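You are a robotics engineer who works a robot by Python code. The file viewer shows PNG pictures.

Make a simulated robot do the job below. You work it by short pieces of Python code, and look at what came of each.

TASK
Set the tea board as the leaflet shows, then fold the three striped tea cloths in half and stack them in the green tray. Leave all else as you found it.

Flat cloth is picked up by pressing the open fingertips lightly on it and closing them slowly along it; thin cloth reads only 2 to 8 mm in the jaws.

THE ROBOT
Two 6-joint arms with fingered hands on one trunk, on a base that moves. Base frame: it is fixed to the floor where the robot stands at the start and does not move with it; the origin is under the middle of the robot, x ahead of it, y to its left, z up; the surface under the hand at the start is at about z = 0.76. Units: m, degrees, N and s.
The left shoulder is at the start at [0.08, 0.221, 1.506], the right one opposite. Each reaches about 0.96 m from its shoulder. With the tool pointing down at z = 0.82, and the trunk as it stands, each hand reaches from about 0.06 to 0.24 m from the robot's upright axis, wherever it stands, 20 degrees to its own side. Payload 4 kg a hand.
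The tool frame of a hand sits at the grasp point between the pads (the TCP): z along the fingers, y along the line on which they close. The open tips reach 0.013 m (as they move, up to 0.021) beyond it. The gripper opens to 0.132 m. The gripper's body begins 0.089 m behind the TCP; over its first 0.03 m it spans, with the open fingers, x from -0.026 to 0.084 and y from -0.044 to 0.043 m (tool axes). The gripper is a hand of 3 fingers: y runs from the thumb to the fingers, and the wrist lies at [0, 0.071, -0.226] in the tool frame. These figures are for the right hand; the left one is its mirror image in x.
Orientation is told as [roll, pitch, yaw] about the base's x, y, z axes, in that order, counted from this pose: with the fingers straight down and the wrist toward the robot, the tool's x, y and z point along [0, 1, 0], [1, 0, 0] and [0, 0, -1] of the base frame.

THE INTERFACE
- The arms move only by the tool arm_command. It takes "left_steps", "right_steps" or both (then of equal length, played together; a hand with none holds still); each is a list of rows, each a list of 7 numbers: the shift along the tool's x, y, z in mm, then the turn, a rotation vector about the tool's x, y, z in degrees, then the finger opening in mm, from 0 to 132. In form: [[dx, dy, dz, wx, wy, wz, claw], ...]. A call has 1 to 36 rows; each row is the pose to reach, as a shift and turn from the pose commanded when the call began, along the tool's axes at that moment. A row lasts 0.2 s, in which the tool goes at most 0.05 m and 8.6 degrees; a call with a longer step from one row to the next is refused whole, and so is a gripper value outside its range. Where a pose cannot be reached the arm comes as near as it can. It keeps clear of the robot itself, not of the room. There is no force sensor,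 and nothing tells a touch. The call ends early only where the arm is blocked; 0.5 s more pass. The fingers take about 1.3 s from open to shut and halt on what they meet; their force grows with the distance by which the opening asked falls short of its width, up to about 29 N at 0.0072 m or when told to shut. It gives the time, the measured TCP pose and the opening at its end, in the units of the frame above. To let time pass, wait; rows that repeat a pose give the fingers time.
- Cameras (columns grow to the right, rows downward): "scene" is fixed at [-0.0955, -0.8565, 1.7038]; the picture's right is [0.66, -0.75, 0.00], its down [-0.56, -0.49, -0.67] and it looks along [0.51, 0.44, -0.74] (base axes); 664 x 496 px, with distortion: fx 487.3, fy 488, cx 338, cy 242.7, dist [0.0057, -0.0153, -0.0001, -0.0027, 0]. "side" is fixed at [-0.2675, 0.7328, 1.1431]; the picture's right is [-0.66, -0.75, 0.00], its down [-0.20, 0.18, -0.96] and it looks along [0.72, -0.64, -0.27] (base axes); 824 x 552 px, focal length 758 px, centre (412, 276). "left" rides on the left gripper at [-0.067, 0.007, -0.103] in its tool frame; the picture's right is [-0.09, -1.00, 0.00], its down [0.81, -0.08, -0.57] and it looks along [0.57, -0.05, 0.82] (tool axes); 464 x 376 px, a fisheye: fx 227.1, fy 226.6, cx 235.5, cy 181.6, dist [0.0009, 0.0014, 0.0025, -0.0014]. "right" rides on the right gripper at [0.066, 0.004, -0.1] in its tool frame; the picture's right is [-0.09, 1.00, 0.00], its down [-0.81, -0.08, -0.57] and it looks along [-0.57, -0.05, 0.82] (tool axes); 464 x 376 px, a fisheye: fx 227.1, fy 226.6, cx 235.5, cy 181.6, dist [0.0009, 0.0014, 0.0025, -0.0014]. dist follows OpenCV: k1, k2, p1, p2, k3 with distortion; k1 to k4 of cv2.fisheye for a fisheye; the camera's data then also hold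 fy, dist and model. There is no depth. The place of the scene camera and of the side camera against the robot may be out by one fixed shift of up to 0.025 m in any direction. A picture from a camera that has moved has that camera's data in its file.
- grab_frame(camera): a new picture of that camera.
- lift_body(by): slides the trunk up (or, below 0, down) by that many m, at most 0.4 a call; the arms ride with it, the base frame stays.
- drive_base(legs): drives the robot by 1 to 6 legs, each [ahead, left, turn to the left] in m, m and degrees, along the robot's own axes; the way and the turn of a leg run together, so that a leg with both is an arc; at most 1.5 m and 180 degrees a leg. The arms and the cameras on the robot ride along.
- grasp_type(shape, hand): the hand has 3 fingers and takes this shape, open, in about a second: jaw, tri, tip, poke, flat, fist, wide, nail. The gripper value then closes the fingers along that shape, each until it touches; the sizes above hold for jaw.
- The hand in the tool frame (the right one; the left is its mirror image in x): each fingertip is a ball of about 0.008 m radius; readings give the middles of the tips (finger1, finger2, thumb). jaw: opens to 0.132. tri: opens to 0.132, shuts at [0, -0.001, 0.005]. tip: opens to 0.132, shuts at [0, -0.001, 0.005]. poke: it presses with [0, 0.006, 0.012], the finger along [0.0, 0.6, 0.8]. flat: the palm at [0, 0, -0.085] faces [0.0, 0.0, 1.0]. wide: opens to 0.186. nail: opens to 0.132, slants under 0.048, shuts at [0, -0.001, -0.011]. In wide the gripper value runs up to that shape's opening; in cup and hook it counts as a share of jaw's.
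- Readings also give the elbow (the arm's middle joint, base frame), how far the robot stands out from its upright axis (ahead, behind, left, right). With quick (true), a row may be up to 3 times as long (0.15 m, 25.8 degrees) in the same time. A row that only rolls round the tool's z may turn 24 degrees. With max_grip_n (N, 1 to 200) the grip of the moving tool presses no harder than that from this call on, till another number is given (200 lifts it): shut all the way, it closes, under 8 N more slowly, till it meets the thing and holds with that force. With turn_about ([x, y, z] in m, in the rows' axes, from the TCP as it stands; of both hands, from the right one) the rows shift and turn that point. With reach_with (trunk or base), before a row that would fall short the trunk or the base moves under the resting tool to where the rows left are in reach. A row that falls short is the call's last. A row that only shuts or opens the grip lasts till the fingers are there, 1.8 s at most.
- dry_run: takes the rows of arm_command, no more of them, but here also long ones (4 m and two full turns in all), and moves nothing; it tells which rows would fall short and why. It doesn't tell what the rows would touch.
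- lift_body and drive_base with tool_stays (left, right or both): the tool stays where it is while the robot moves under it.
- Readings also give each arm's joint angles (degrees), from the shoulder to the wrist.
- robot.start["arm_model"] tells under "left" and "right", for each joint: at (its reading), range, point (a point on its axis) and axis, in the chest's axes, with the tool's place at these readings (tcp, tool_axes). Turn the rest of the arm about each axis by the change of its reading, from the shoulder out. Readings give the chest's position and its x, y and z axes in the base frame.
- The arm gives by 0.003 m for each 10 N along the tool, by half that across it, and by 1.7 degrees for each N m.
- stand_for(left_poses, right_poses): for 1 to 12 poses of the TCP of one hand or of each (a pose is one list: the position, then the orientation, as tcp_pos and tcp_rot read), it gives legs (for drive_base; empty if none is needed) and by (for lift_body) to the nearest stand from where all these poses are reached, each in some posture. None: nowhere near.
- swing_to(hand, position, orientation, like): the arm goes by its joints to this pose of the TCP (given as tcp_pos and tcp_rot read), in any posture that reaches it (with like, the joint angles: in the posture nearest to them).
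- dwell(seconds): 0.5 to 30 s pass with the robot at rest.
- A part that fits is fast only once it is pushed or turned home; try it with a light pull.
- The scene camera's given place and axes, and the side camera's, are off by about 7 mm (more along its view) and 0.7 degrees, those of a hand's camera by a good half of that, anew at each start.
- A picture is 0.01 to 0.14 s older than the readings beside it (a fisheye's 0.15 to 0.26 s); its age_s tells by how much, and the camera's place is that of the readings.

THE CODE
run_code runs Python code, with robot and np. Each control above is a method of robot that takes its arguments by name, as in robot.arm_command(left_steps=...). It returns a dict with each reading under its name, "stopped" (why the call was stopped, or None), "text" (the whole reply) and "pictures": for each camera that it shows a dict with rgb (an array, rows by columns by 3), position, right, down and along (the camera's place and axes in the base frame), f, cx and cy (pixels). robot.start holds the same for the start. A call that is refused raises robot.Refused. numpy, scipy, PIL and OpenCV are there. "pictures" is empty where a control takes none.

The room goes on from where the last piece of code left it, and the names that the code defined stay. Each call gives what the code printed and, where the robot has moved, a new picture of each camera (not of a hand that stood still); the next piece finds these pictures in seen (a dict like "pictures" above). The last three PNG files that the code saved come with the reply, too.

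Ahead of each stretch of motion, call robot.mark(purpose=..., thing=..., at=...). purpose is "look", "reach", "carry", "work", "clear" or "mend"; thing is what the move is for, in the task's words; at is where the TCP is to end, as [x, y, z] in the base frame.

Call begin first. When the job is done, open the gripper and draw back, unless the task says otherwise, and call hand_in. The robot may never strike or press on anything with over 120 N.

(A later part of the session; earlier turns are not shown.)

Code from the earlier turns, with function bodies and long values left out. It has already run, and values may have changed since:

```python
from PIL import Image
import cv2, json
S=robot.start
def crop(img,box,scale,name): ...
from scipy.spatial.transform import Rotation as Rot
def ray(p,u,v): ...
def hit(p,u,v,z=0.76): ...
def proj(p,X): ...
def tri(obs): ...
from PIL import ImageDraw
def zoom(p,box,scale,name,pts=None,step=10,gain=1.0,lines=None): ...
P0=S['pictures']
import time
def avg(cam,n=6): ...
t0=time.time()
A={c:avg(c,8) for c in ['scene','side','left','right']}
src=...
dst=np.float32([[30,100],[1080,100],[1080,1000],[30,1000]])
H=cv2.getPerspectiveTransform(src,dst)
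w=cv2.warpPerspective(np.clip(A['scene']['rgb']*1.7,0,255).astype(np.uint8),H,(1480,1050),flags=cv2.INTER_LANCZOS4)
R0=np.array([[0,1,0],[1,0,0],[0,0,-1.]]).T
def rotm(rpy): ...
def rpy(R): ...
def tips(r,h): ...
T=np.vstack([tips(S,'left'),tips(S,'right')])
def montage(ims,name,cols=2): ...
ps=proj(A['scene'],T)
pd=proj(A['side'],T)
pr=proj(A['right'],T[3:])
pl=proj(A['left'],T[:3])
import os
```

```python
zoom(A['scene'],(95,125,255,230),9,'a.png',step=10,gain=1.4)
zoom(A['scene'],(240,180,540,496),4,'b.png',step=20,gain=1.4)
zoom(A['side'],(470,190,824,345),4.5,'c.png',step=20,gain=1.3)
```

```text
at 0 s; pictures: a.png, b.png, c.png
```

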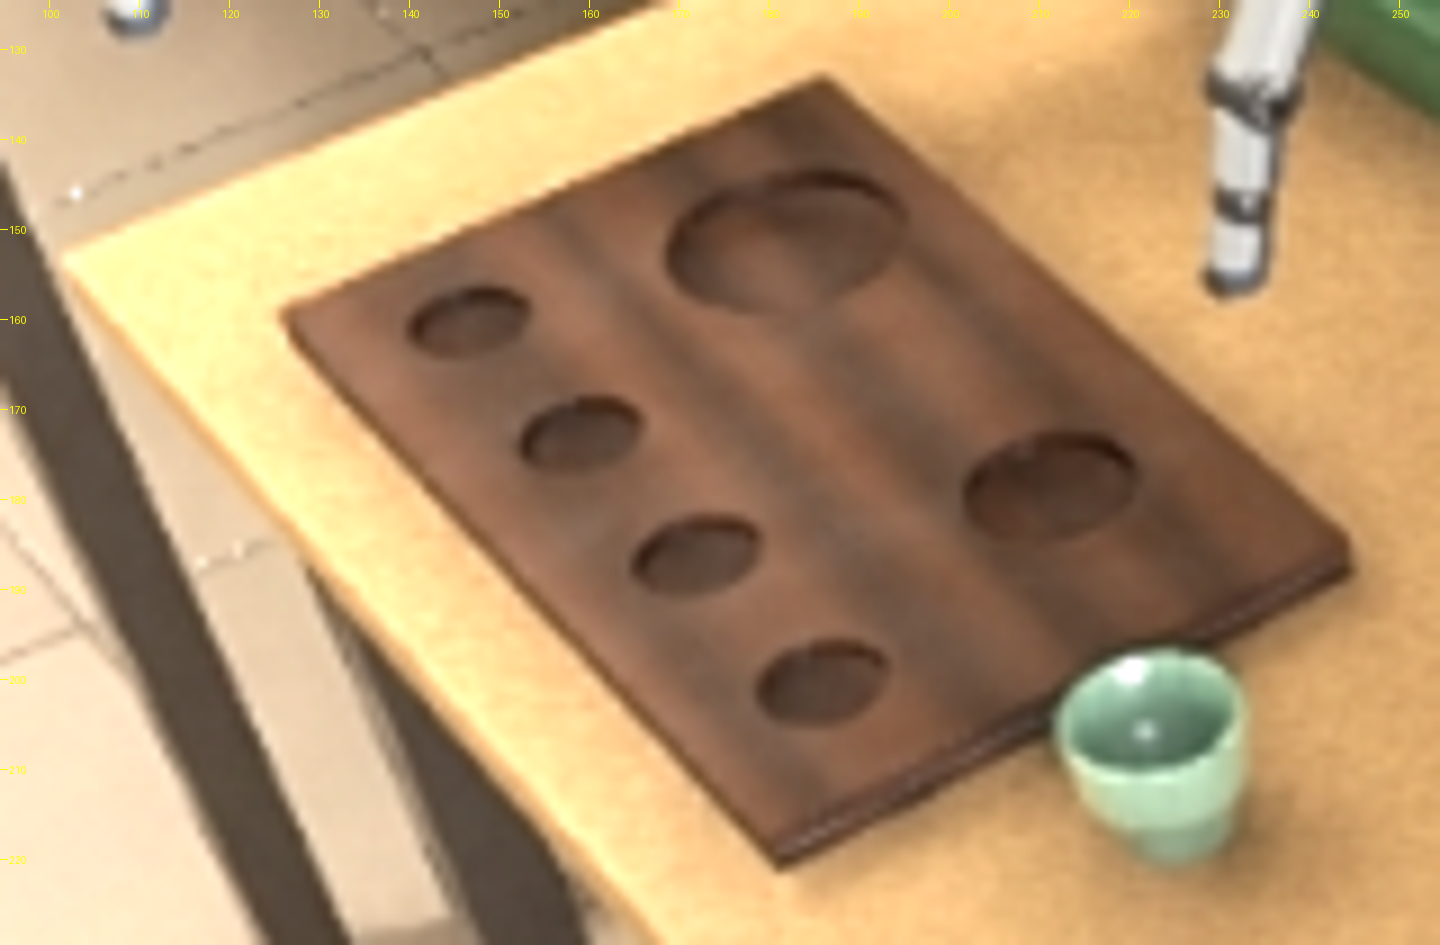

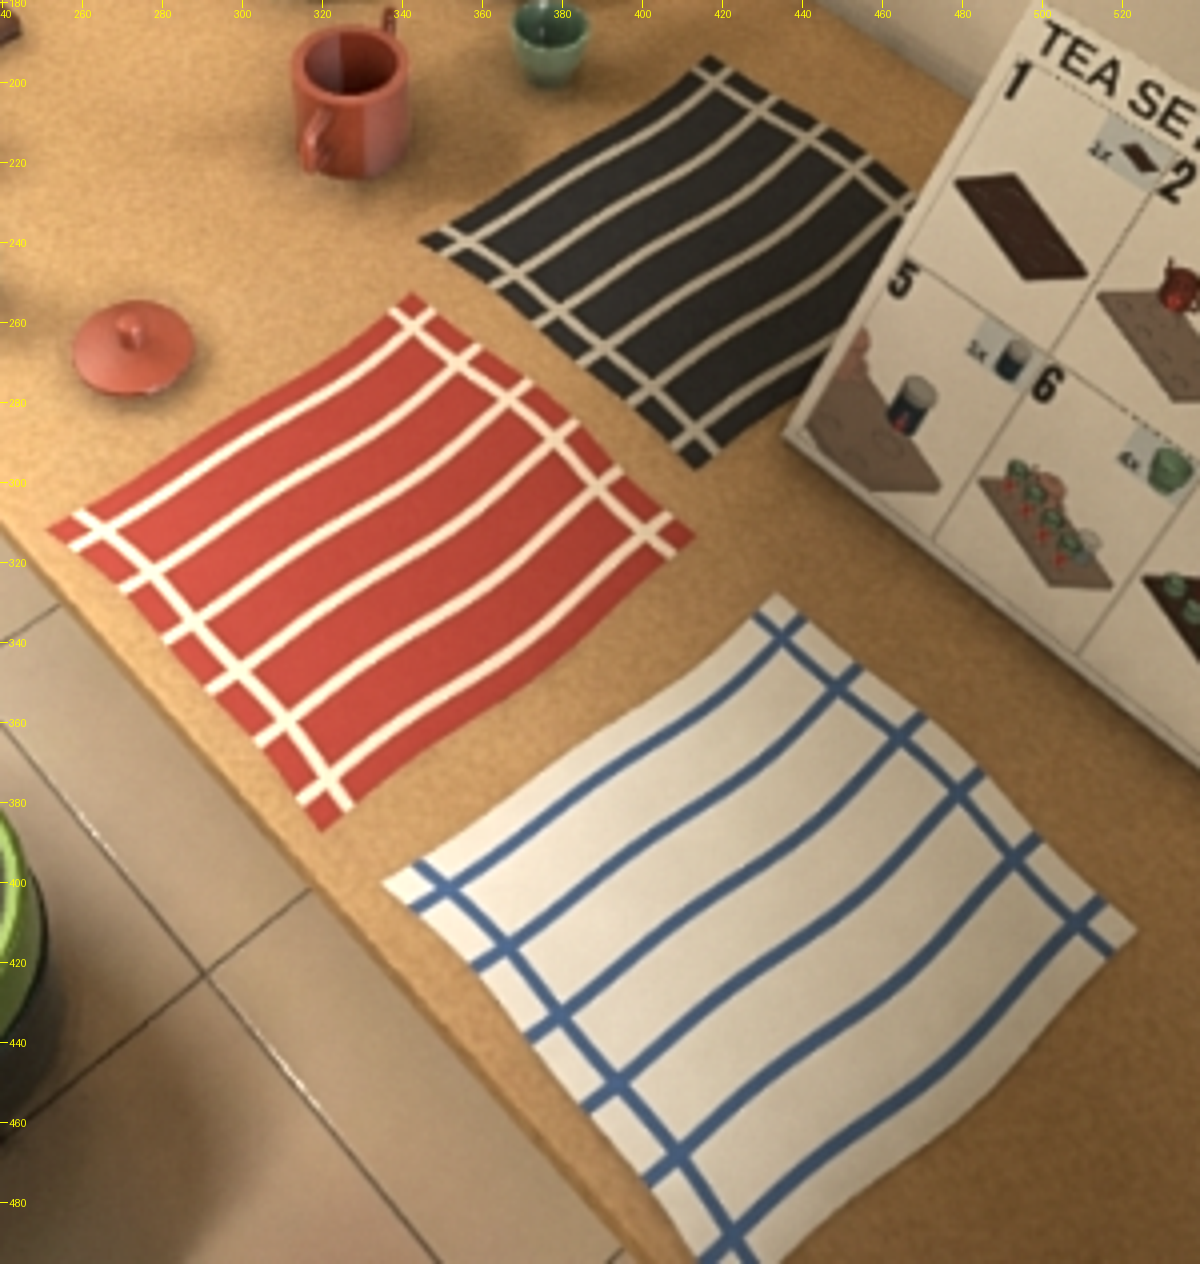

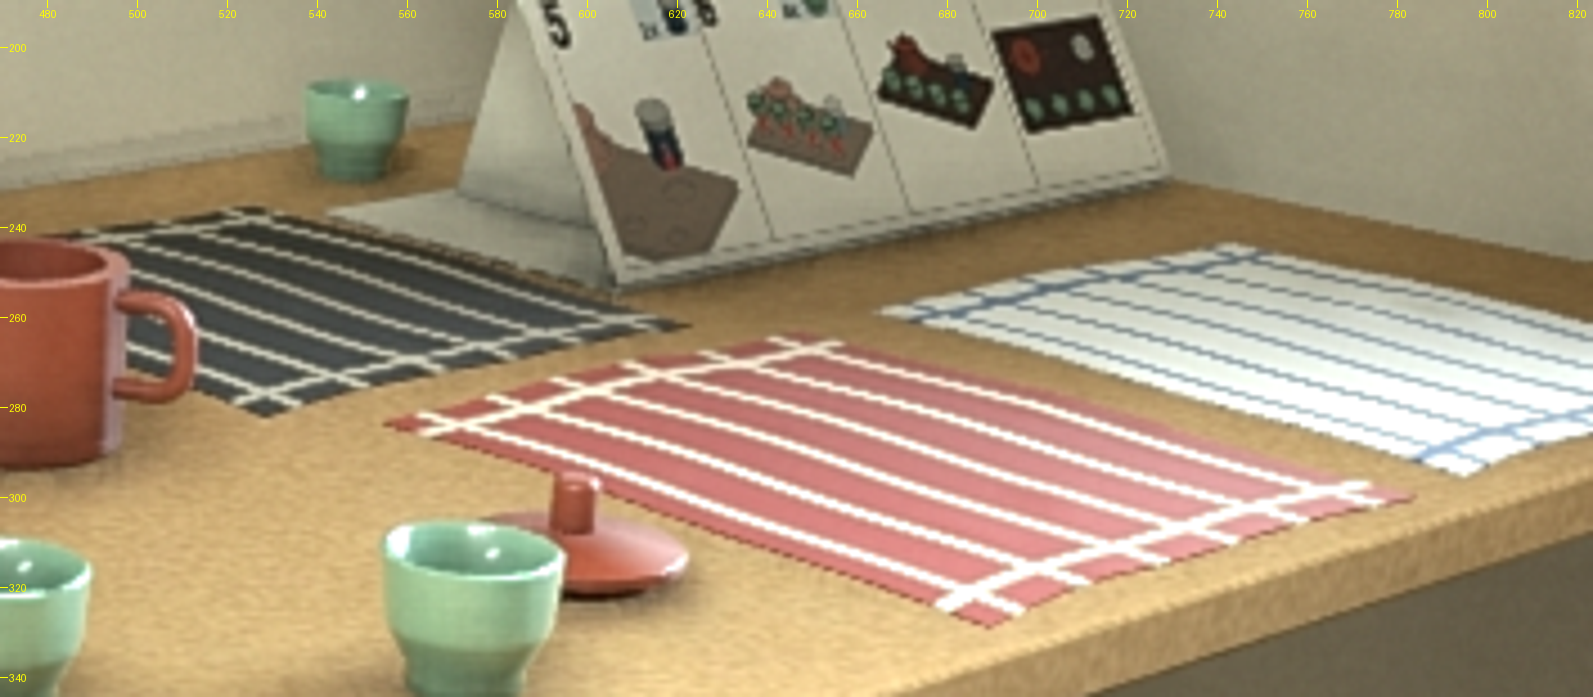

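```python
from scipy.optimize import least_squares
def Z(box,s): return lambda x,y:(box[0]+x/s-.5,box[1]+y/s-.5)
sa=Z((95,125),9); sb=Z((240,180),4); dc=Z((470,190),4.5); dB=Z((80,230),3.4); db=Z((320,190),4); rr=Z((0,0),3); s1=Z((90,70),4)
lf=Z((430,170),4.5); lf2=Z((530,100),5)
LM={
'bNL':dict(scene=sa(279,311),side=dB(468,727),left=rr(1035,209)),
'bFL':dict(scene=sa(826,73),side=dB(255,488),left=rr(325,75)),
'bFR':dict(scene=sa(1349,540),side=dB(1059,312),right=rr(617,210)),
'bNR':dict(scene=sa(777,848),side=dB(1373,472),right=rr(169,266)),
'h1':dict(scene=sa(468,323),side=dB(565,623)),
'h2':dict(scene=sa(580,434),side=dB(793,563)),
'h3':dict(scene=sa(696,555),side=dB(999,508)),
'h4':dict(scene=sa(822,683),side=dB(1186,459),right=rr(230,139)),
'hP':dict(scene=sa(786,242),side=dB(531,494)),
'hC':dict(scene=sa(1050,487),side=dB(959,394)),
'tNL':dict(scene=sa(58,255),side=(118.5,515),left=rr(992,499)),
'rNL':dict(scene=sb(46,529),side=dc(990,630)),
'rNR':dict(scene=sb(323,833),side=dc(1417,496)),
'rFL':dict(scene=sb(412,290),side=dc(381,423),right=rr(714,796)),
'rFR':dict(scene=sb(697,537),side=dc(799,331),right=rr(707,929)),
'kNL':dict(scene=sb(416,240),side=dc(266,418)),
'kNR':dict(scene=sb(697,472),side=dc(692,325),right=rr(744,915)),
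'wNL':dict(scene=sb(380,882),side=dc(1464,477)),
'wFL':dict(scene=sb(777,591),side=dc(872,312),right=rr(710,949)),
'wFR':dict(scene=sb(1138,931),side=dc(1232,242)),
'lTL':dict(scene=lf(311,43),side=lf2(157,95)),
'lBR':dict(scene=lf(742,1103),side=lf2(1000,642)),
'cupA':dict(scene=sa(1151,713),side=db(600,504),right=rr(350,391)),
'cupB':dict(scene=s1(552,696),side=db(1020,489)),
'cupC':dict(scene=s1(1150,464),side=db(485,213)),
'pot':dict(scene=sb(350,67),side=db(622,233),right=rr(848,762)),
'inf':dict(scene=s1(892,357),side=db(185,291)),
'cad':dict(scene=s1(1100,332),side=db(244,158)),
'knob':dict(scene=sb(130,323),side=db(1111,427)),
}
FT={'scene':[(154.3,106.6),(150,103.6),(109.5,125.3),(270.5,127.5),(276.5,131.2),(231.7,153.8)],
'side':[(93.3,331.6),(70.8,336),(138.5,376.5),(356,209),(368,207),(427.8,222.3)],
'right':[None]*3+[(366.3,129),(359.5,163.5),(117.3,169)],
'left':[(110,142.8),(115.8,176.5),(347.3,179)]+[None]*3}
CAMS=['scene','side','left','right']
def fix(p,c):
    # c: shift (cam axes) and rotvec (cam axes)
    M=np.stack([p['right'],p['down'],p['along']],1); U,_,Vt=np.linalg.svd(M); M=U@Vt
    q=dict(p); q['position']=p['position']+M@c[:3]; N=M@Rot.from_rotvec(c[3:]).as_matrix()
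    q['right'],q['down'],q['along']=N.T; return q
names=list(LM)
X0=np.array([tri([(A[c],*uv) for c,uv in LM[n].items()])[0] for n in names])
flat=['rNL','rNR','rFL','rFR','kNL','kNR','wNL','wFL','wFR']; brd=['bNL','bFL','bFR','bNR','h1','h2','h3','h4','hP','hC']
def res(x,show=False):
    C={c:x[6*i:6*i+6] for i,c in enumerate(CAMS)}; Q={c:fix(A[c],C[c]) for c in CAMS}
    zt,zb=x[24:26]; X=x[26:].reshape(-1,3); r=[]
    for n,P in zip(names,X):
        for c,uv in LM[n].items():
            e=proj(Q[c],P)[0]-uv; r+=list(e/(0.4 if c=='scene' else 0.6))
            if show and np.abs(e).max()>.7: print(n,c,e.round(1))
        if n in flat: r.append((P[2]-zt-0.002)/0.001)
        if n=='tNL': r.append((P[2]-zt)/0.0005)
        if n in brd: r.append((P[2]-zb)/0.0003)
    for c in CAMS:
        for P,uv in zip(T,FT[c]):
            if uv is not None:
                e=proj(Q[c],P)[0]-uv; r+=list(e/{'scene':.6,'side':1.0}.get(c,1.2))
                if show: print('tip',c,e.round(1))
        r+=list(C[c][:3]/(0.015 if c in('scene','side') else 0.004))+list(C[c][3:]/np.radians(.7 if c in('scene','side') else .5))
    return np.array(r)
sol=least_squares(res,np.r_[np.zeros(24),.76,.775,X0.ravel()],loss='soft_l1')
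res(sol.x,True)
CAL={c:sol.x[6*i:6*i+6] for i,c in enumerate(CAMS)}
for c in CAMS: print(c,(CAL[c][:3]*1000).round(1),np.degrees(CAL[c][3:]).round(2))
print(sol.x[24:26])
W=dict(zip(names,sol.x[26:].reshape(-1,3)))
for n in names: print(n,W[n].round(4))
Q={c:fix(A[c],CAL[c]) for c in CAMS}
```

```text
bNR scene [-0.9 -1.2]
tip scene [-0.1  0.3]
tip scene [0.  0.4]
tip scene [ 0.4 -0. ]
tip scene [-0.1  0.4]
tip scene [-0.3 -0.2]
tip scene [0.2 0. ]
tip side [0.8 1. ]
tip side [0.2 1. ]
tip side [-0.  -0.6]
tip side [-0.2 -0.4]
tip side [ 0.3 -1. ]
tip side [-0.  -0.5]
tip left [0.1 0.5]
tip left [-0.1  0.2]
tip left [-0.1  0.7]
tip right [-0.3 -0.5]
tip right [0.4 1.4]
tip right [ 0.4 -0. ]
scene [  2.  -10.   -7.9] [ 0.24 -0.64 -0.4 ]
side [-6.7  2.4 -3.9] [-0.29 -0.12 -0.18]
left [ 2.4  1.1 -4.9] [ 0.38  0.17 -0.03]
right [0.9 7.6 0.3] [-0.01  0.24  0.37]
[0.75718862 0.77680567]
bNL [0.3667 0.4375 0.7768]
bFL [0.5765 0.4117 0.7768]
bFR [0.5339 0.0741 0.7767]
bNR [0.3253 0.0997 0.7767]
h1 [0.4075 0.3828 0.7769]
h2 [0.3977 0.3033 0.7769]
h3 [0.3875 0.2239 0.7769]
h4 [0.3778 0.1437 0.7768]
hP [0.5068 0.3401 0.7768]
hC [0.4847 0.1661 0.7768]
tNL [0.3414 0.5479 0.757 ]
rNL [ 0.2546 -0.2676  0.7591]
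rNR [ 0.2245 -0.5194  0.7594]
rFL [ 0.536  -0.3059  0.7598]
rFR [ 0.5052 -0.5567  0.7591]
kNL [ 0.5719 -0.2781  0.7593]
kNR [ 0.5426 -0.5296  0.7591]
wNL [ 0.2244 -0.5594  0.7591]
wFL [ 0.5043 -0.6131  0.7593]
wFR [ 0.4597 -0.8629  0.7592]
lTL [ 0.7473 -0.5727  1.0237]
lBR [ 0.546  -0.9712  0.764 ]
cupA [0.4215 0.0281 0.8042]
cupB [ 0.3366 -0.0949  0.804 ]
cupC [ 0.7597 -0.2391  0.8044]
pot [ 0.6135 -0.182   0.8298]
inf [ 0.7197 -0.0252  0.811 ]
cad [ 0.8213 -0.1407  0.835 ]
knob [ 0.3796 -0.2109  0.7923]
at 0 s; pictures: none, as the robot has not moved
```

```python
def ortho(p,xr,yr,z,res=0.001,gain=1.3,step=0.05,name=None,pts=None):
    xs=np.arange(xr[1],xr[0],-res); ys=np.arange(yr[1],yr[0],-res)
    Y,X=np.meshgrid(ys,xs); P=np.stack([X.ravel(),Y.ravel(),np.full(X.size,z)],1)
    uv=proj(p,P).astype(np.float32).reshape(*X.shape,2)
    im=cv2.remap(np.clip(p['rgb'].astype(float)*gain,0,255).astype(np.uint8),uv[...,0],uv[...,1],cv2.INTER_CUBIC)
    im=Image.fromarray(im); d=ImageDraw.Draw(im)
    if step:
        gx=np.arange(np.ceil(xr[0]/step),xr[1]/step+1e-6)*step; gy=np.arange(np.ceil(yr[0]/step),yr[1]/step+1e-6)*step
        for x in gx:
            d.text((2,(xr[1]-x)/res-5),'%.2f'%x,fill=(255,255,0))
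            for y in gy:
                a,b=(yr[1]-y)/res,(xr[1]-x)/res; d.line([a-2,b,a+2,b],fill=(0,255,255)); d.line([a,b-2,a,b+2],fill=(0,255,255))
        for y in gy: d.text(((yr[1]-y)/res-12,2),'%.2f'%y,fill=(255,255,0))
    if pts is not None:
        for q in pts:
            a,b=(yr[1]-q[1])/res,(xr[1]-q[0])/res; d.ellipse([a-1.2,b-1.2,a+1.2,b+1.2],fill=(255,0,255))
    if name: im.save(name)
    return im
ZT=0.758
ortho(Q['scene'],(0.1,1.1),(-1.1,0.6),ZT,0.0011,step=.1,name='a.png')
print('cupD rim',hit(Q['side'],*dc(357,93),0.8043),'foot front',hit(Q['side'],*dc(354,183),ZT))
for n,uv in dict(ntl=(-1,-1),).items(): pass
print('leaf BL',hit(Q['scene'],*sb(783,434),ZT+.003),hit(Q['side'],*dc(618,291),ZT+.002),'base back',hit(Q['side'],*dc(326,212),ZT+.003),'prop',hit(Q['side'],*dc(458,192),ZT+.003))
print('kFL',hit(Q['scene'],*sb(712,53),ZT+.002),'kFR',hit(Q['side'],*dc(255,206),ZT+.002))
print('table far-left',hit(Q['scene'],*s1(775,32),ZT),hit(Q['side'],5,304,ZT))
zoom(A['side'],(340,220,520,305),8,'b.png',step=10,gain=1.4)
zoom(A['side'],(440,285,630,360),8,'c.png',step=10,gain=1.2)
```

```text
cupD rim [ 0.8321529  -0.65650566  0.8043    ] foot front [ 0.827205   -0.65165564  0.758     ]
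leaf BL [ 0.59933019 -0.55276118  0.761     ] [ 0.59801596 -0.55526011  0.76      ] base back [ 0.78518991 -0.57714525  0.761     ] prop [ 0.77024304 -0.6642501   0.761     ]
kFL [ 0.85501947 -0.31750573  0.76      ] kFR [ 0.82001886 -0.56409437  0.76      ]
table far-left [1.05394576 0.4528178  0.758     ] [1.05192881 0.45975849 0.758     ]
at 0 s; pictures: a.png, b.png, c.png
```

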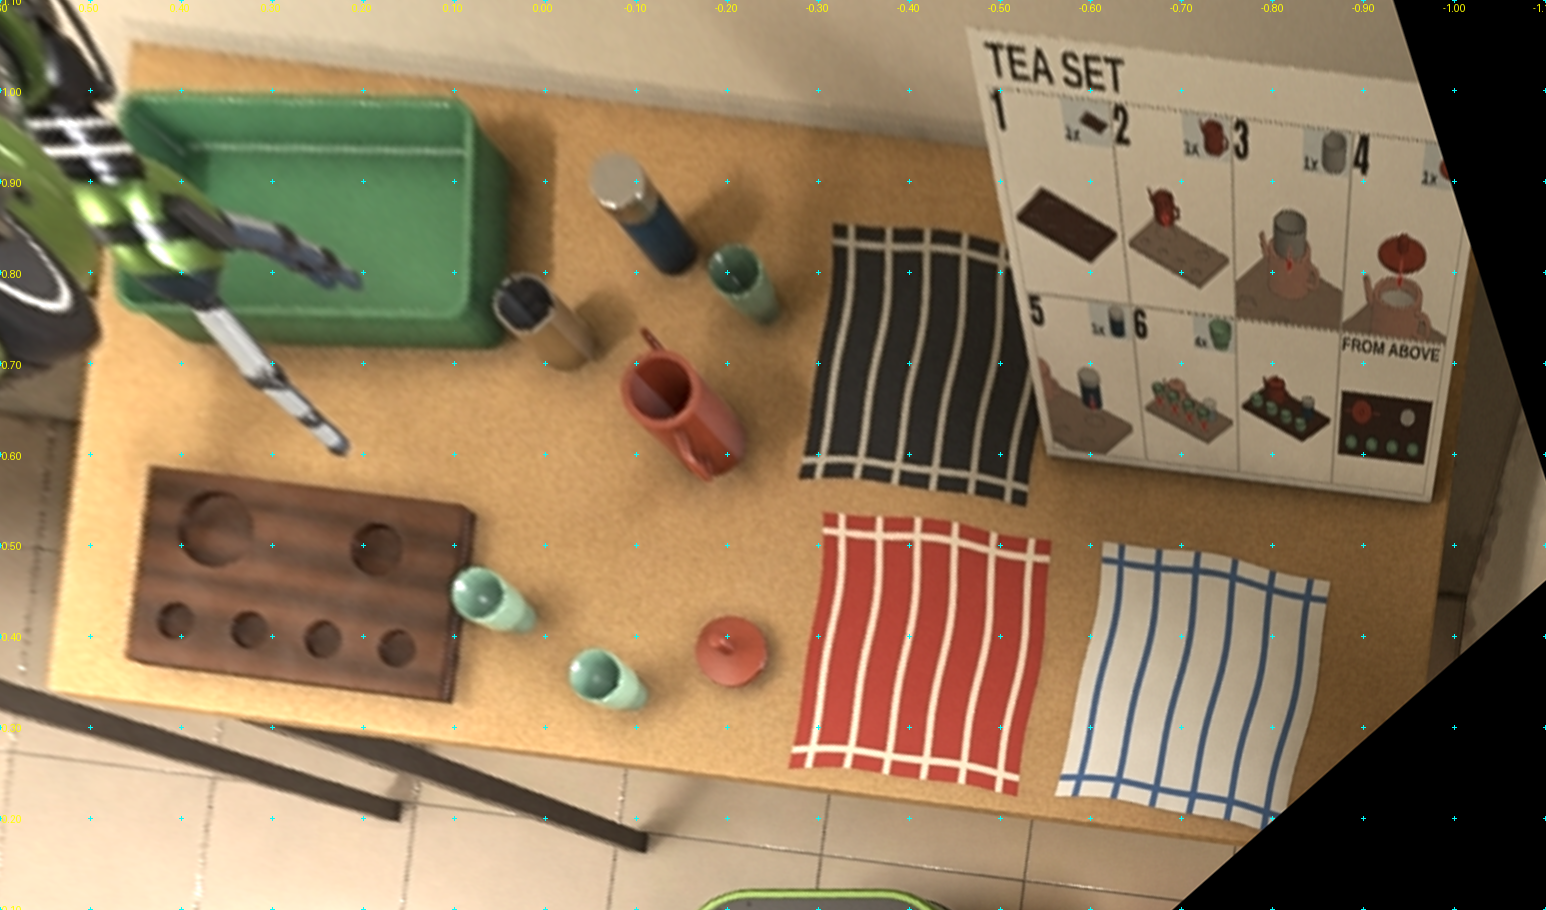

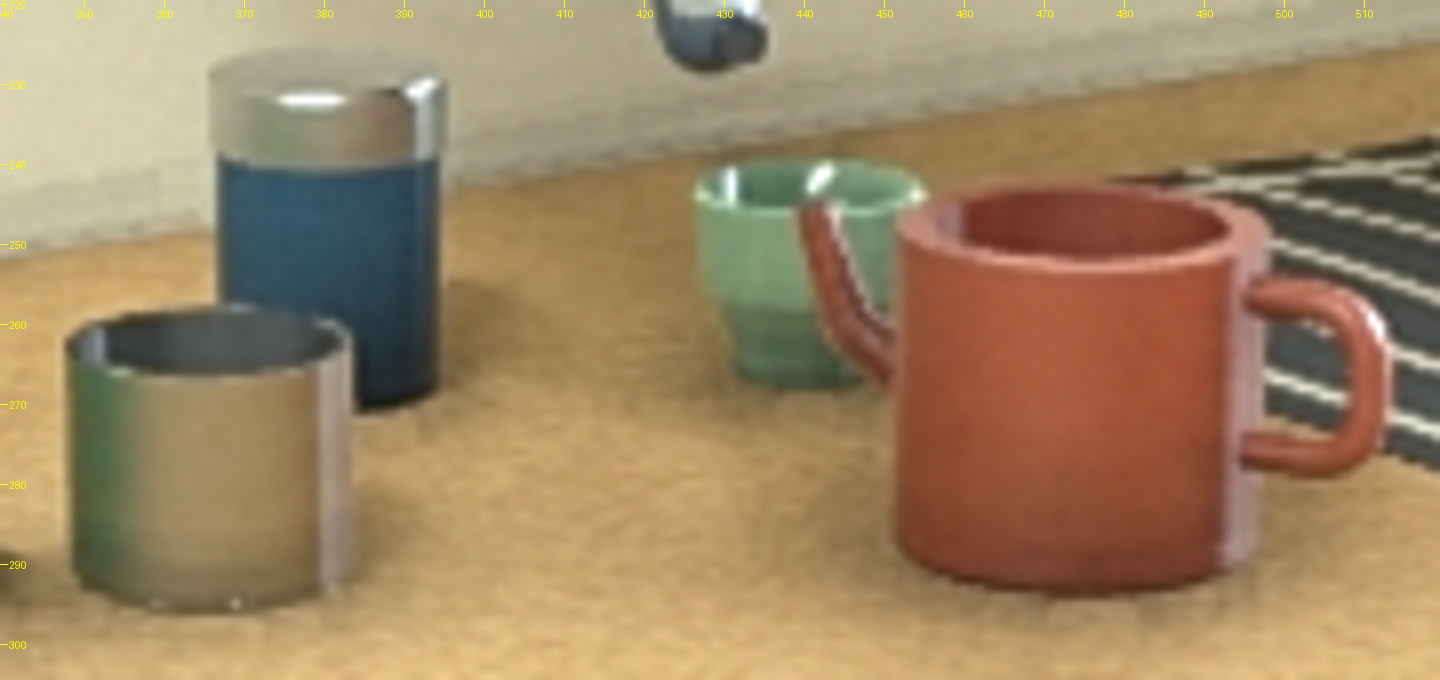

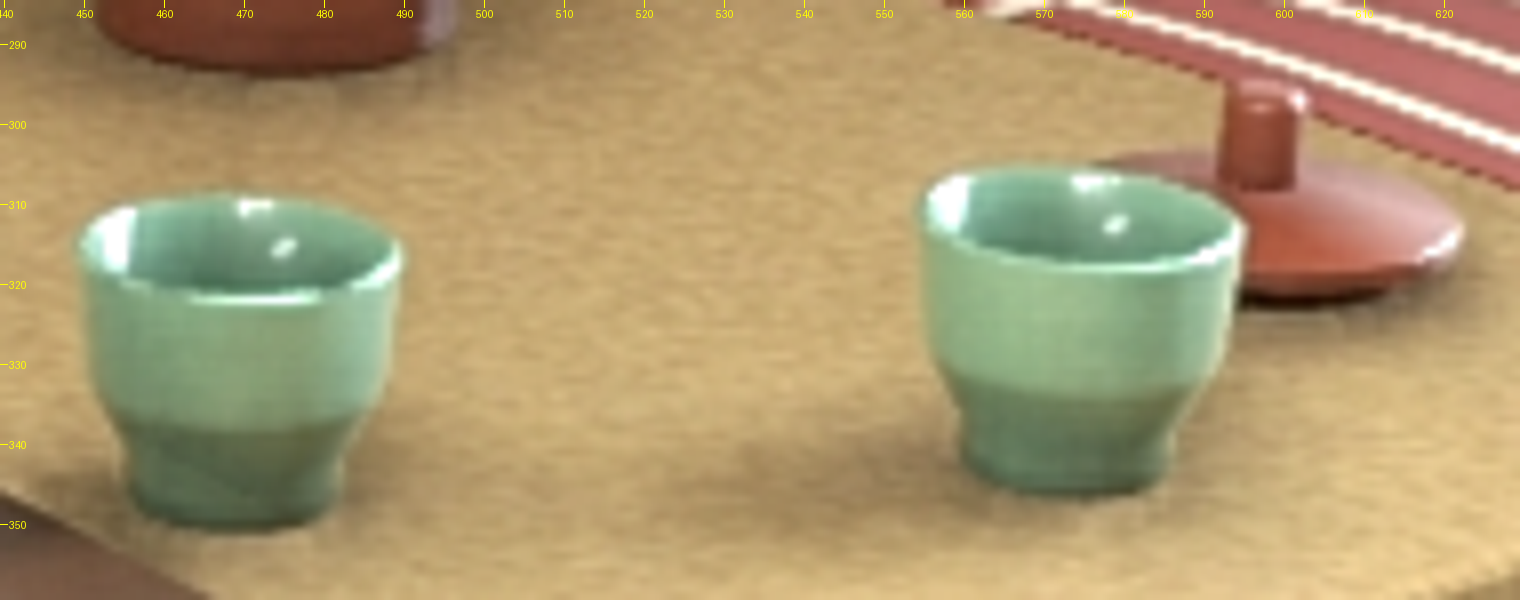

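```python
zoom(A['scene'],(0,200,340,496),4,'a.png',step=20,gain=1.5)
zoom(A['scene'],(440,280,664,496),5,'b.png',step=20,gain=2.5)
zoom(A['side'],(0,0,824,552),1.8,'c.png',step=40,gain=1.6)
```

```text
at 0 s; pictures: a.png, b.png, c.png
```

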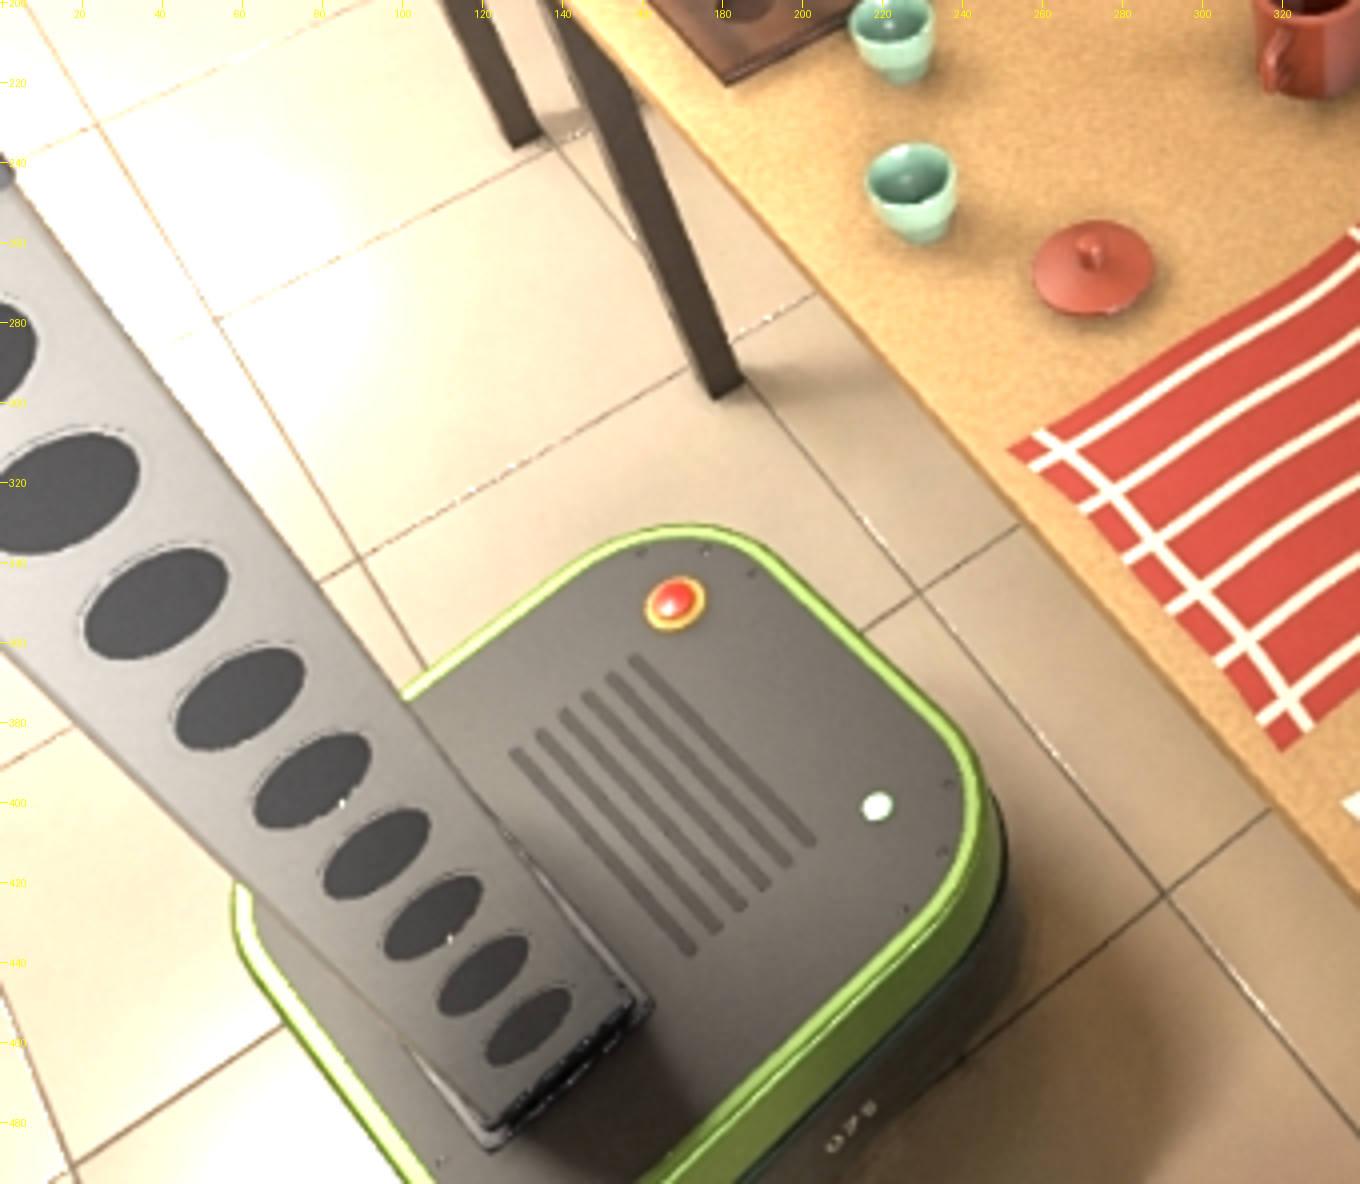

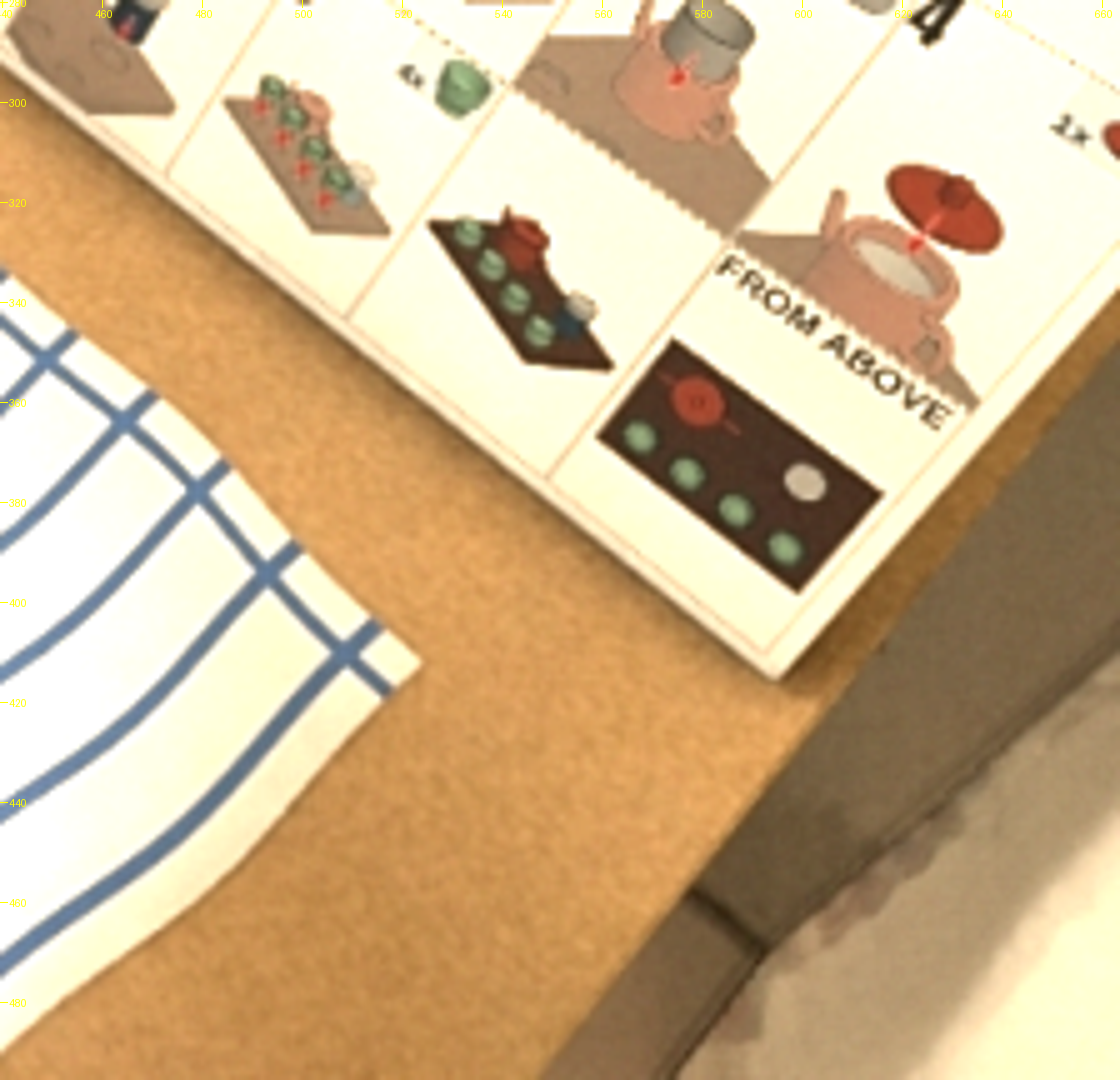

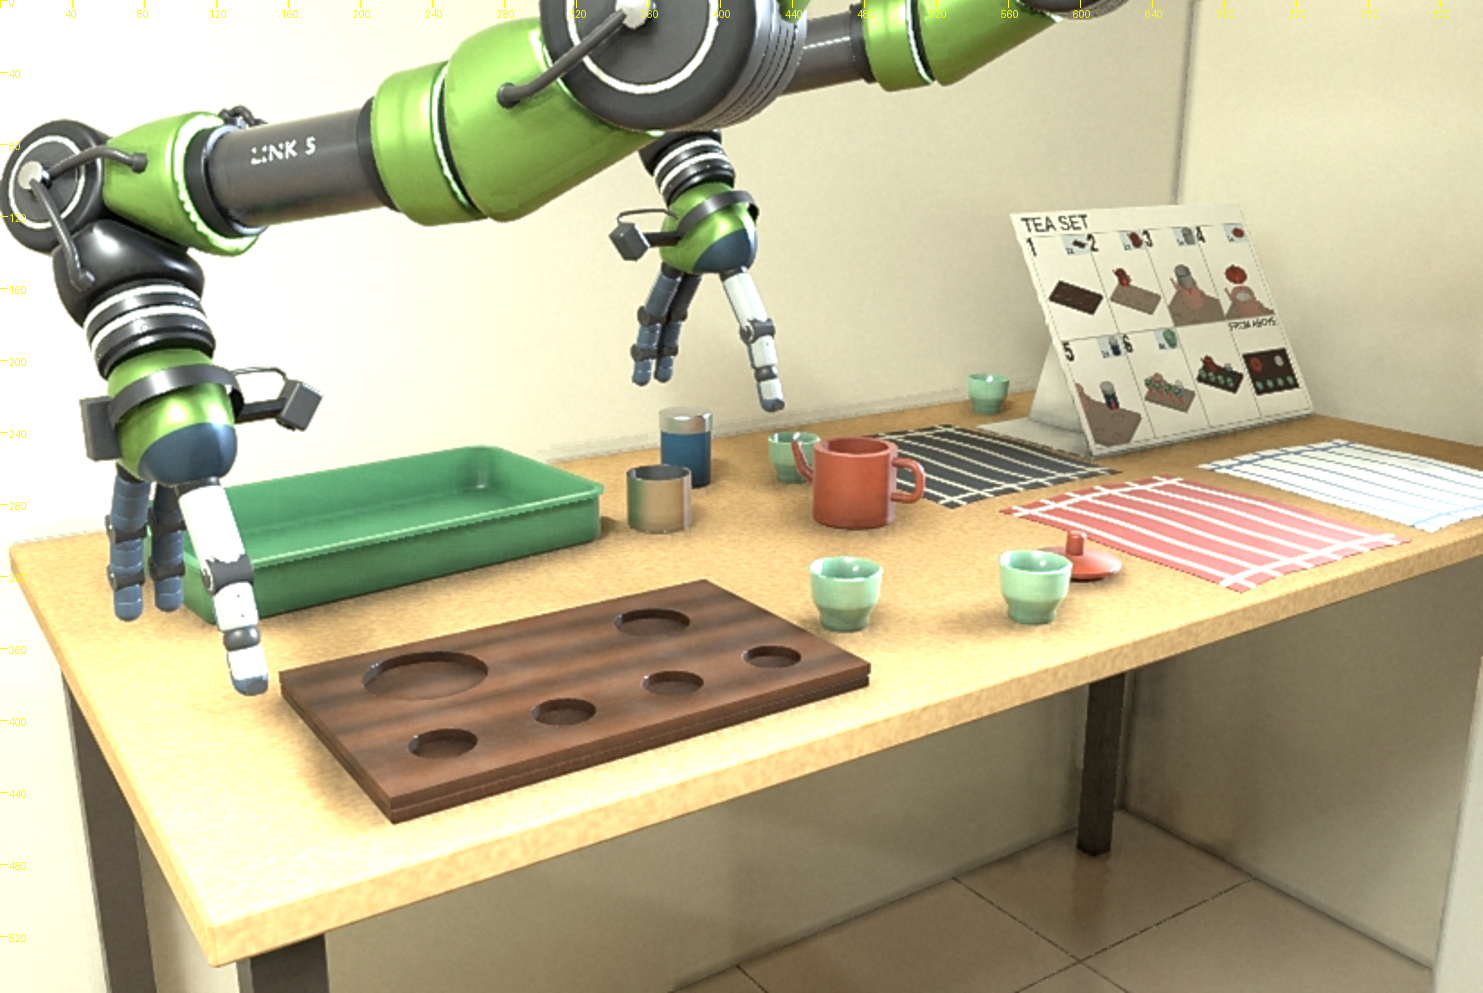

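```python
a=Z((0,200),4); b=Z((440,280),5); c=Z((0,0),1.8)
TY=np.radians(-7.0); EU=np.array([np.cos(TY),np.sin(TY),0]); EV=np.array([-np.sin(TY),np.cos(TY),0])
def tf(P): P=np.array(P); return np.array([P@EU,P@EV,P[2]]).round(4)
def ft(u,v,z): return u*EU+v*EV+np.array([0,0,z])
print('near-left leg',tf(hit(Q['scene'],*a(716,402),0)),tf(hit(Q['scene'],*a(745,385),0)))
print('right wall foot',[tf(hit(Q['scene'],*b(*q),0)) for q in [(765,955),(1118,637),(668,1078)]],[tf(hit(Q['side'],*c(*q),0)) for q in [(1125,806),(1430,965)]])
print('back wall foot',[tf(hit(Q['side'],*c(*q),0)) for q in [(955,878),(738,966)]])
print('far right leg',tf(hit(Q['side'],*c(1095,857),0)))
print('table right',[tf(hit(Q['scene'],*b(*q),ZT)) for q in [(540,1078),(1118,330)]],'NL',tf(W['tNL']),'FL',tf([1.053,.456,ZT]))
for z in (.25,.3,.35):
    print(z,'base',[hit(Q['scene'],*a(*q),z).round(3) for q in [(860,628),(500,625),(800,1050),(300,1030)]],'col',[hit(Q['scene'],*a(*q),z).round(3) for q in [(492,1135),(638,1003)]])
for n in W: print(n,tf(W[n]))
# tray
pts=dict(rimNR=(dB(866,141),s1(822,333)),)
for z in (.805,.81,.815):
    print(z,[tf(hit(Q['scene'],*s1(*q),z)) for q in [(530,152),(722,53),(1015,210),(820,337)]],[tf(hit(Q['side'],*dB(*q),z)) for q in [(868,141),(640,60),(210,295)]])
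```

```text
near-left leg [0.3036 0.5194 0.    ] [0.3381 0.5188 0.    ]
right wall foot [array([ 0.9985, -1.0218,  0.    ]), array([ 1.395 , -1.0793, -0.    ]), array([ 0.8816, -1.0195,  0.    ])] [array([ 1.0021, -1.0208,  0.    ]), array([ 0.4612, -1.0174,  0.    ])]
back wall foot [array([ 0.9974, -0.6249,  0.    ]), array([ 0.9999, -0.2213,  0.    ])]
far right leg [ 0.9179 -0.8514  0.    ]
table right [array([ 0.463 , -0.9188,  0.758 ]), array([ 0.9254, -0.9182,  0.758 ])] NL [0.2721 0.5854 0.757 ] FL [0.9896 0.5809 0.758 ]
0.25 base [array([0.239, 0.002, 0.25 ]), array([0.041, 0.23 , 0.25 ]), array([-0.004, -0.235,  0.25 ]), array([-0.236,  0.047,  0.25 ])] col [array([-0.183, -0.12 ,  0.25 ]), array([-0.062, -0.12 ,  0.25 ])]
0.3 base [array([ 0.228, -0.027,  0.3  ]), array([0.037, 0.193, 0.3  ]), array([-0.007, -0.257,  0.3  ]), array([-0.231,  0.016,  0.3  ])] col [array([-0.18 , -0.146,  0.3  ]), array([-0.063, -0.145,  0.3  ])]
0.35 base [array([ 0.217, -0.057,  0.35 ]), array([0.032, 0.156, 0.35 ]), array([-0.01 , -0.278,  0.35 ]), array([-0.227, -0.015,  0.35 ])] col [array([-0.176, -0.171,  0.35 ]), array([-0.064, -0.17 ,  0.35 ])]
bNL [0.3107 0.4789 0.7768]
bFL [0.522  0.4789 0.7768]
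bFR [0.5209 0.1386 0.7767]
bNR [0.3108 0.1386 0.7767]
h1 [0.3578 0.4296 0.7769]
h2 [0.3578 0.3495 0.7769]
h3 [0.3573 0.2694 0.7769]
h4 [0.3575 0.1887 0.7768]
hP [0.4616 0.3993 0.7768]
hC [0.4608 0.2239 0.7768]
tNL [0.2721 0.5854 0.757 ]
rNL [ 0.2854 -0.2346  0.7591]
rNR [ 0.2862 -0.4881  0.7594]
rFL [ 0.5693 -0.2383  0.7598]
rFR [ 0.5693 -0.491   0.7591]
kNL [ 0.6015 -0.2063  0.7593]
kNR [ 0.6031 -0.4596  0.7591]
wNL [ 0.2909 -0.5279  0.7591]
wFL [ 0.5753 -0.5471  0.7593]
wFR [ 0.5614 -0.8005  0.7592]
lTL [ 0.8115 -0.4773  1.0237]
lBR [ 0.6603 -0.8974  0.764 ]
cupA [0.4149 0.0792 0.8042]
cupB [ 0.3456 -0.0532  0.804 ]
cupC [ 0.7831 -0.1447  0.8044]
pot [ 0.6312 -0.1059  0.8298]
inf [0.7174 0.0627 0.811 ]
cad [ 0.8323 -0.0395  0.835 ]
knob [ 0.4025 -0.1631  0.7923]
0.805 [array([0.6689, 0.4857, 0.805 ]), array([0.885 , 0.5093, 0.805 ]), array([0.9191, 0.1516, 0.805 ]), array([0.6971, 0.1243, 0.805 ])] [array([0.7159, 0.1232, 0.805 ]), array([0.9316, 0.1466, 0.805 ]), array([0.6603, 0.4533, 0.805 ])]
0.81 [array([0.6653, 0.4783, 0.81  ]), array([0.8802, 0.5018, 0.81  ]), array([0.9142, 0.1461, 0.81  ]), array([0.6934, 0.1189, 0.81  ])] [array([0.7   , 0.1318, 0.81  ]), array([0.9125, 0.1549, 0.81  ]), array([0.6452, 0.457 , 0.81  ])]
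0.815 [array([0.6617, 0.4709, 0.815 ]), array([0.8754, 0.4943, 0.815 ]), array([0.9092, 0.1405, 0.815 ]), array([0.6896, 0.1135, 0.815 ])] [array([0.6841, 0.1404, 0.815 ]), array([0.8934, 0.1631, 0.815 ]), array([0.6302, 0.4607, 0.815 ])]
at 0 s; pictures: none, as the robot has not moved
```

```python
AM=S['arm_model']; JI=[0,1,3,4,5,6]
def _rot(a,t):
    c,s=np.cos(t),np.sin(t); K=np.array([[0,-a[2],a[1]],[a[2],0,-a[0]],[-a[1],a[0],0]]); return np.eye(3)+s*K+(1-c)*K@K
MD={}
for h in ('left','right'):
    m=AM[h]; ax=np.array(m['axis'])[JI]; ax/=np.linalg.norm(ax,axis=1)[:,None]
    U,_,Vt=np.linalg.svd(np.array(m['tool_axes']).T)
    MD[h]=dict(q0=np.array(m['at'])[JI],lim=np.array(m['range'])[JI],pt=np.array(m['point'])[JI],ax=ax,tcp=np.array(m['tcp']),R=U@Vt)
def fk(h,q):
    m=MD[h]; R=np.eye(3); t=np.zeros(3); pts=[];axs=[]
    for i in range(6):
        pts.append(R@m['pt'][i]+t); axs.append(R@m['ax'][i])
        Ri=_rot(m['ax'][i],np.radians(q[i]-m['q0'][i])); t=t+R@(m['pt'][i]-Ri@m['pt'][i]); R=R@Ri
    return R@m['tcp']+t,R@m['R'],np.array(pts),np.array(axs)
def chest(x,y,hd,z=1.5054):
    R=Rot.from_euler('z',hd-0.4,degrees=True).as_matrix(); return np.array([x,y,z])+R@np.array([0.0096,0.001,0]),R@np.array(S['chest axes']).T
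def chest_of(r): return np.array(r['chest position']),np.array(r['chest axes']).T
def ik(h,ch,P,R,q0=None,it=60):
    m=MD[h]; q=np.array(m['q0'] if q0 is None else q0,float); Pc=ch[1].T@(np.array(P)-ch[0]); Rc=ch[1].T@R
    for _ in range(it):
        p,r,pts,axs=fk(h,q); e=np.r_[Pc-p,0.3*Rot.from_matrix(Rc@r.T).as_rotvec()]
        if np.abs(e).max()<2e-5: break
        J=np.vstack([np.cross(axs,p-pts).T,0.3*axs.T]); dq=np.degrees(np.linalg.solve(J.T@J+2e-4*np.eye(6),J.T@e))
        dq*=min(1,20/np.abs(dq).max()); q=np.clip(q+dq,m['lim'][:,0]-3,m['lim'][:,1]+3)
    marg=np.minimum(q-m['lim'][:,0],m['lim'][:,1]-q).min()
    return q,np.abs(e).max(),marg,(pts@ch[1].T+ch[0])
def ori(yaw,tilt=0,tdir=None):
    # yaw: heading of tool y (base); tilt: fingers lean by tilt deg toward heading tdir
    R=rotm([0,0,yaw])
    if tilt:
        td=np.radians(yaw if tdir is None else tdir); R=_rot(np.array([np.sin(td),-np.cos(td),0]),np.radians(tilt))@R
    return R
print(ori(0,30)[:,2])
ch0=chest_of(S)
for h in ('left','right'):
    print(ik(h,ch0,S[h+'_tcp_pos'],rotm(S[h+'_tcp_rot'])))
print(robot.dry_run(right_steps=[[0,0,10,0,0,0,132]]))
print(robot.dry_run(right_steps=[[-220,50,100,0,0,80,132]]))
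help(robot)
```

```text
[ 0.5        0.        -0.8660254]
(array([  31.86187262,   26.42724281,   53.58438214,  -21.76628794,
       -114.00682262,  -34.70263168]), np.float64(2.556212592319529e-06), np.float64(0.9931773782541171), array([[0.0799129 , 0.22085645, 1.60914695],
       [0.08000207, 0.22080101, 1.5055456 ],
       [0.25062782, 0.3268825 , 1.18663811],
       [0.33653789, 0.3802281 , 1.13025456],
       [0.53110244, 0.50111346, 1.08992923],
       [0.48604597, 0.50100641, 1.03642695]]))
(array([ -25.29586356,   44.46388243,   33.40612775,   17.47799846,
       -114.1524087 ,   27.27309746]), np.float64(2.7572574304857156e-06), np.float64(0.8475913012068048), array([[ 0.0799111 , -0.22084445,  1.6092095 ],
       [ 0.08      , -0.22079999,  1.505508  ],
       [ 0.34189399, -0.09705401,  1.26446211],
       [ 0.43147904, -0.05475275,  1.20442276],
       [ 0.63700145,  0.04247059,  1.15552959],
       [ 0.59194445,  0.04238134,  1.10192716]]))
{'stopped': None, 'text': 'every row is in reach\nright fingertips at the last pose, as now bent (base frame): [[0.638, 0.053, 0.916], [0.638, 0.029, 0.916], [0.489, 0.041, 0.917]]', 'every row is in reach': '', 'right fingertips at the last pose, as now bent (base frame)': [[0.638, 0.053, 0.916], [0.638, 0.029, 0.916], [0.489, 0.041, 0.917]], 'pictures': {}}
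{'stopped': None, 'text': 'every row is in reach\nright fingertips at the last pose, as now bent (base frame): [[0.639, -0.25, 0.826], [0.615, -0.254, 0.826], [0.601, -0.105, 0.827]]', 'every row is in reach': '', 'right fingertips at the last pose, as now bent (base frame)': [[0.639, -0.25, 0.826], [0.615, -0.254, 0.826], [0.601, -0.105, 0.827]], 'pictures': {}}
Help on Robot in module __main__ object:

class Robot(builtins.object)
 |  Methods defined here:
 |
 |  __getattr__(self, name)
 |
 |  __init__(self)
 |      Initialize self.  See help(type(self)) for accurate signature.
 |
 |  ----------------------------------------------------------------------
 |  Data descriptors defined here:
 |
 |  __dict__
 |      dictionary for instance variables
 |
 |  __weakref__
 |      list of weak references to the object
 |
 |  ----------------------------------------------------------------------
 |  Data and other attributes defined here:
 |
 |  Refused = <class '__main__.Refused'>
at 0 s; pictures: scene, side
```

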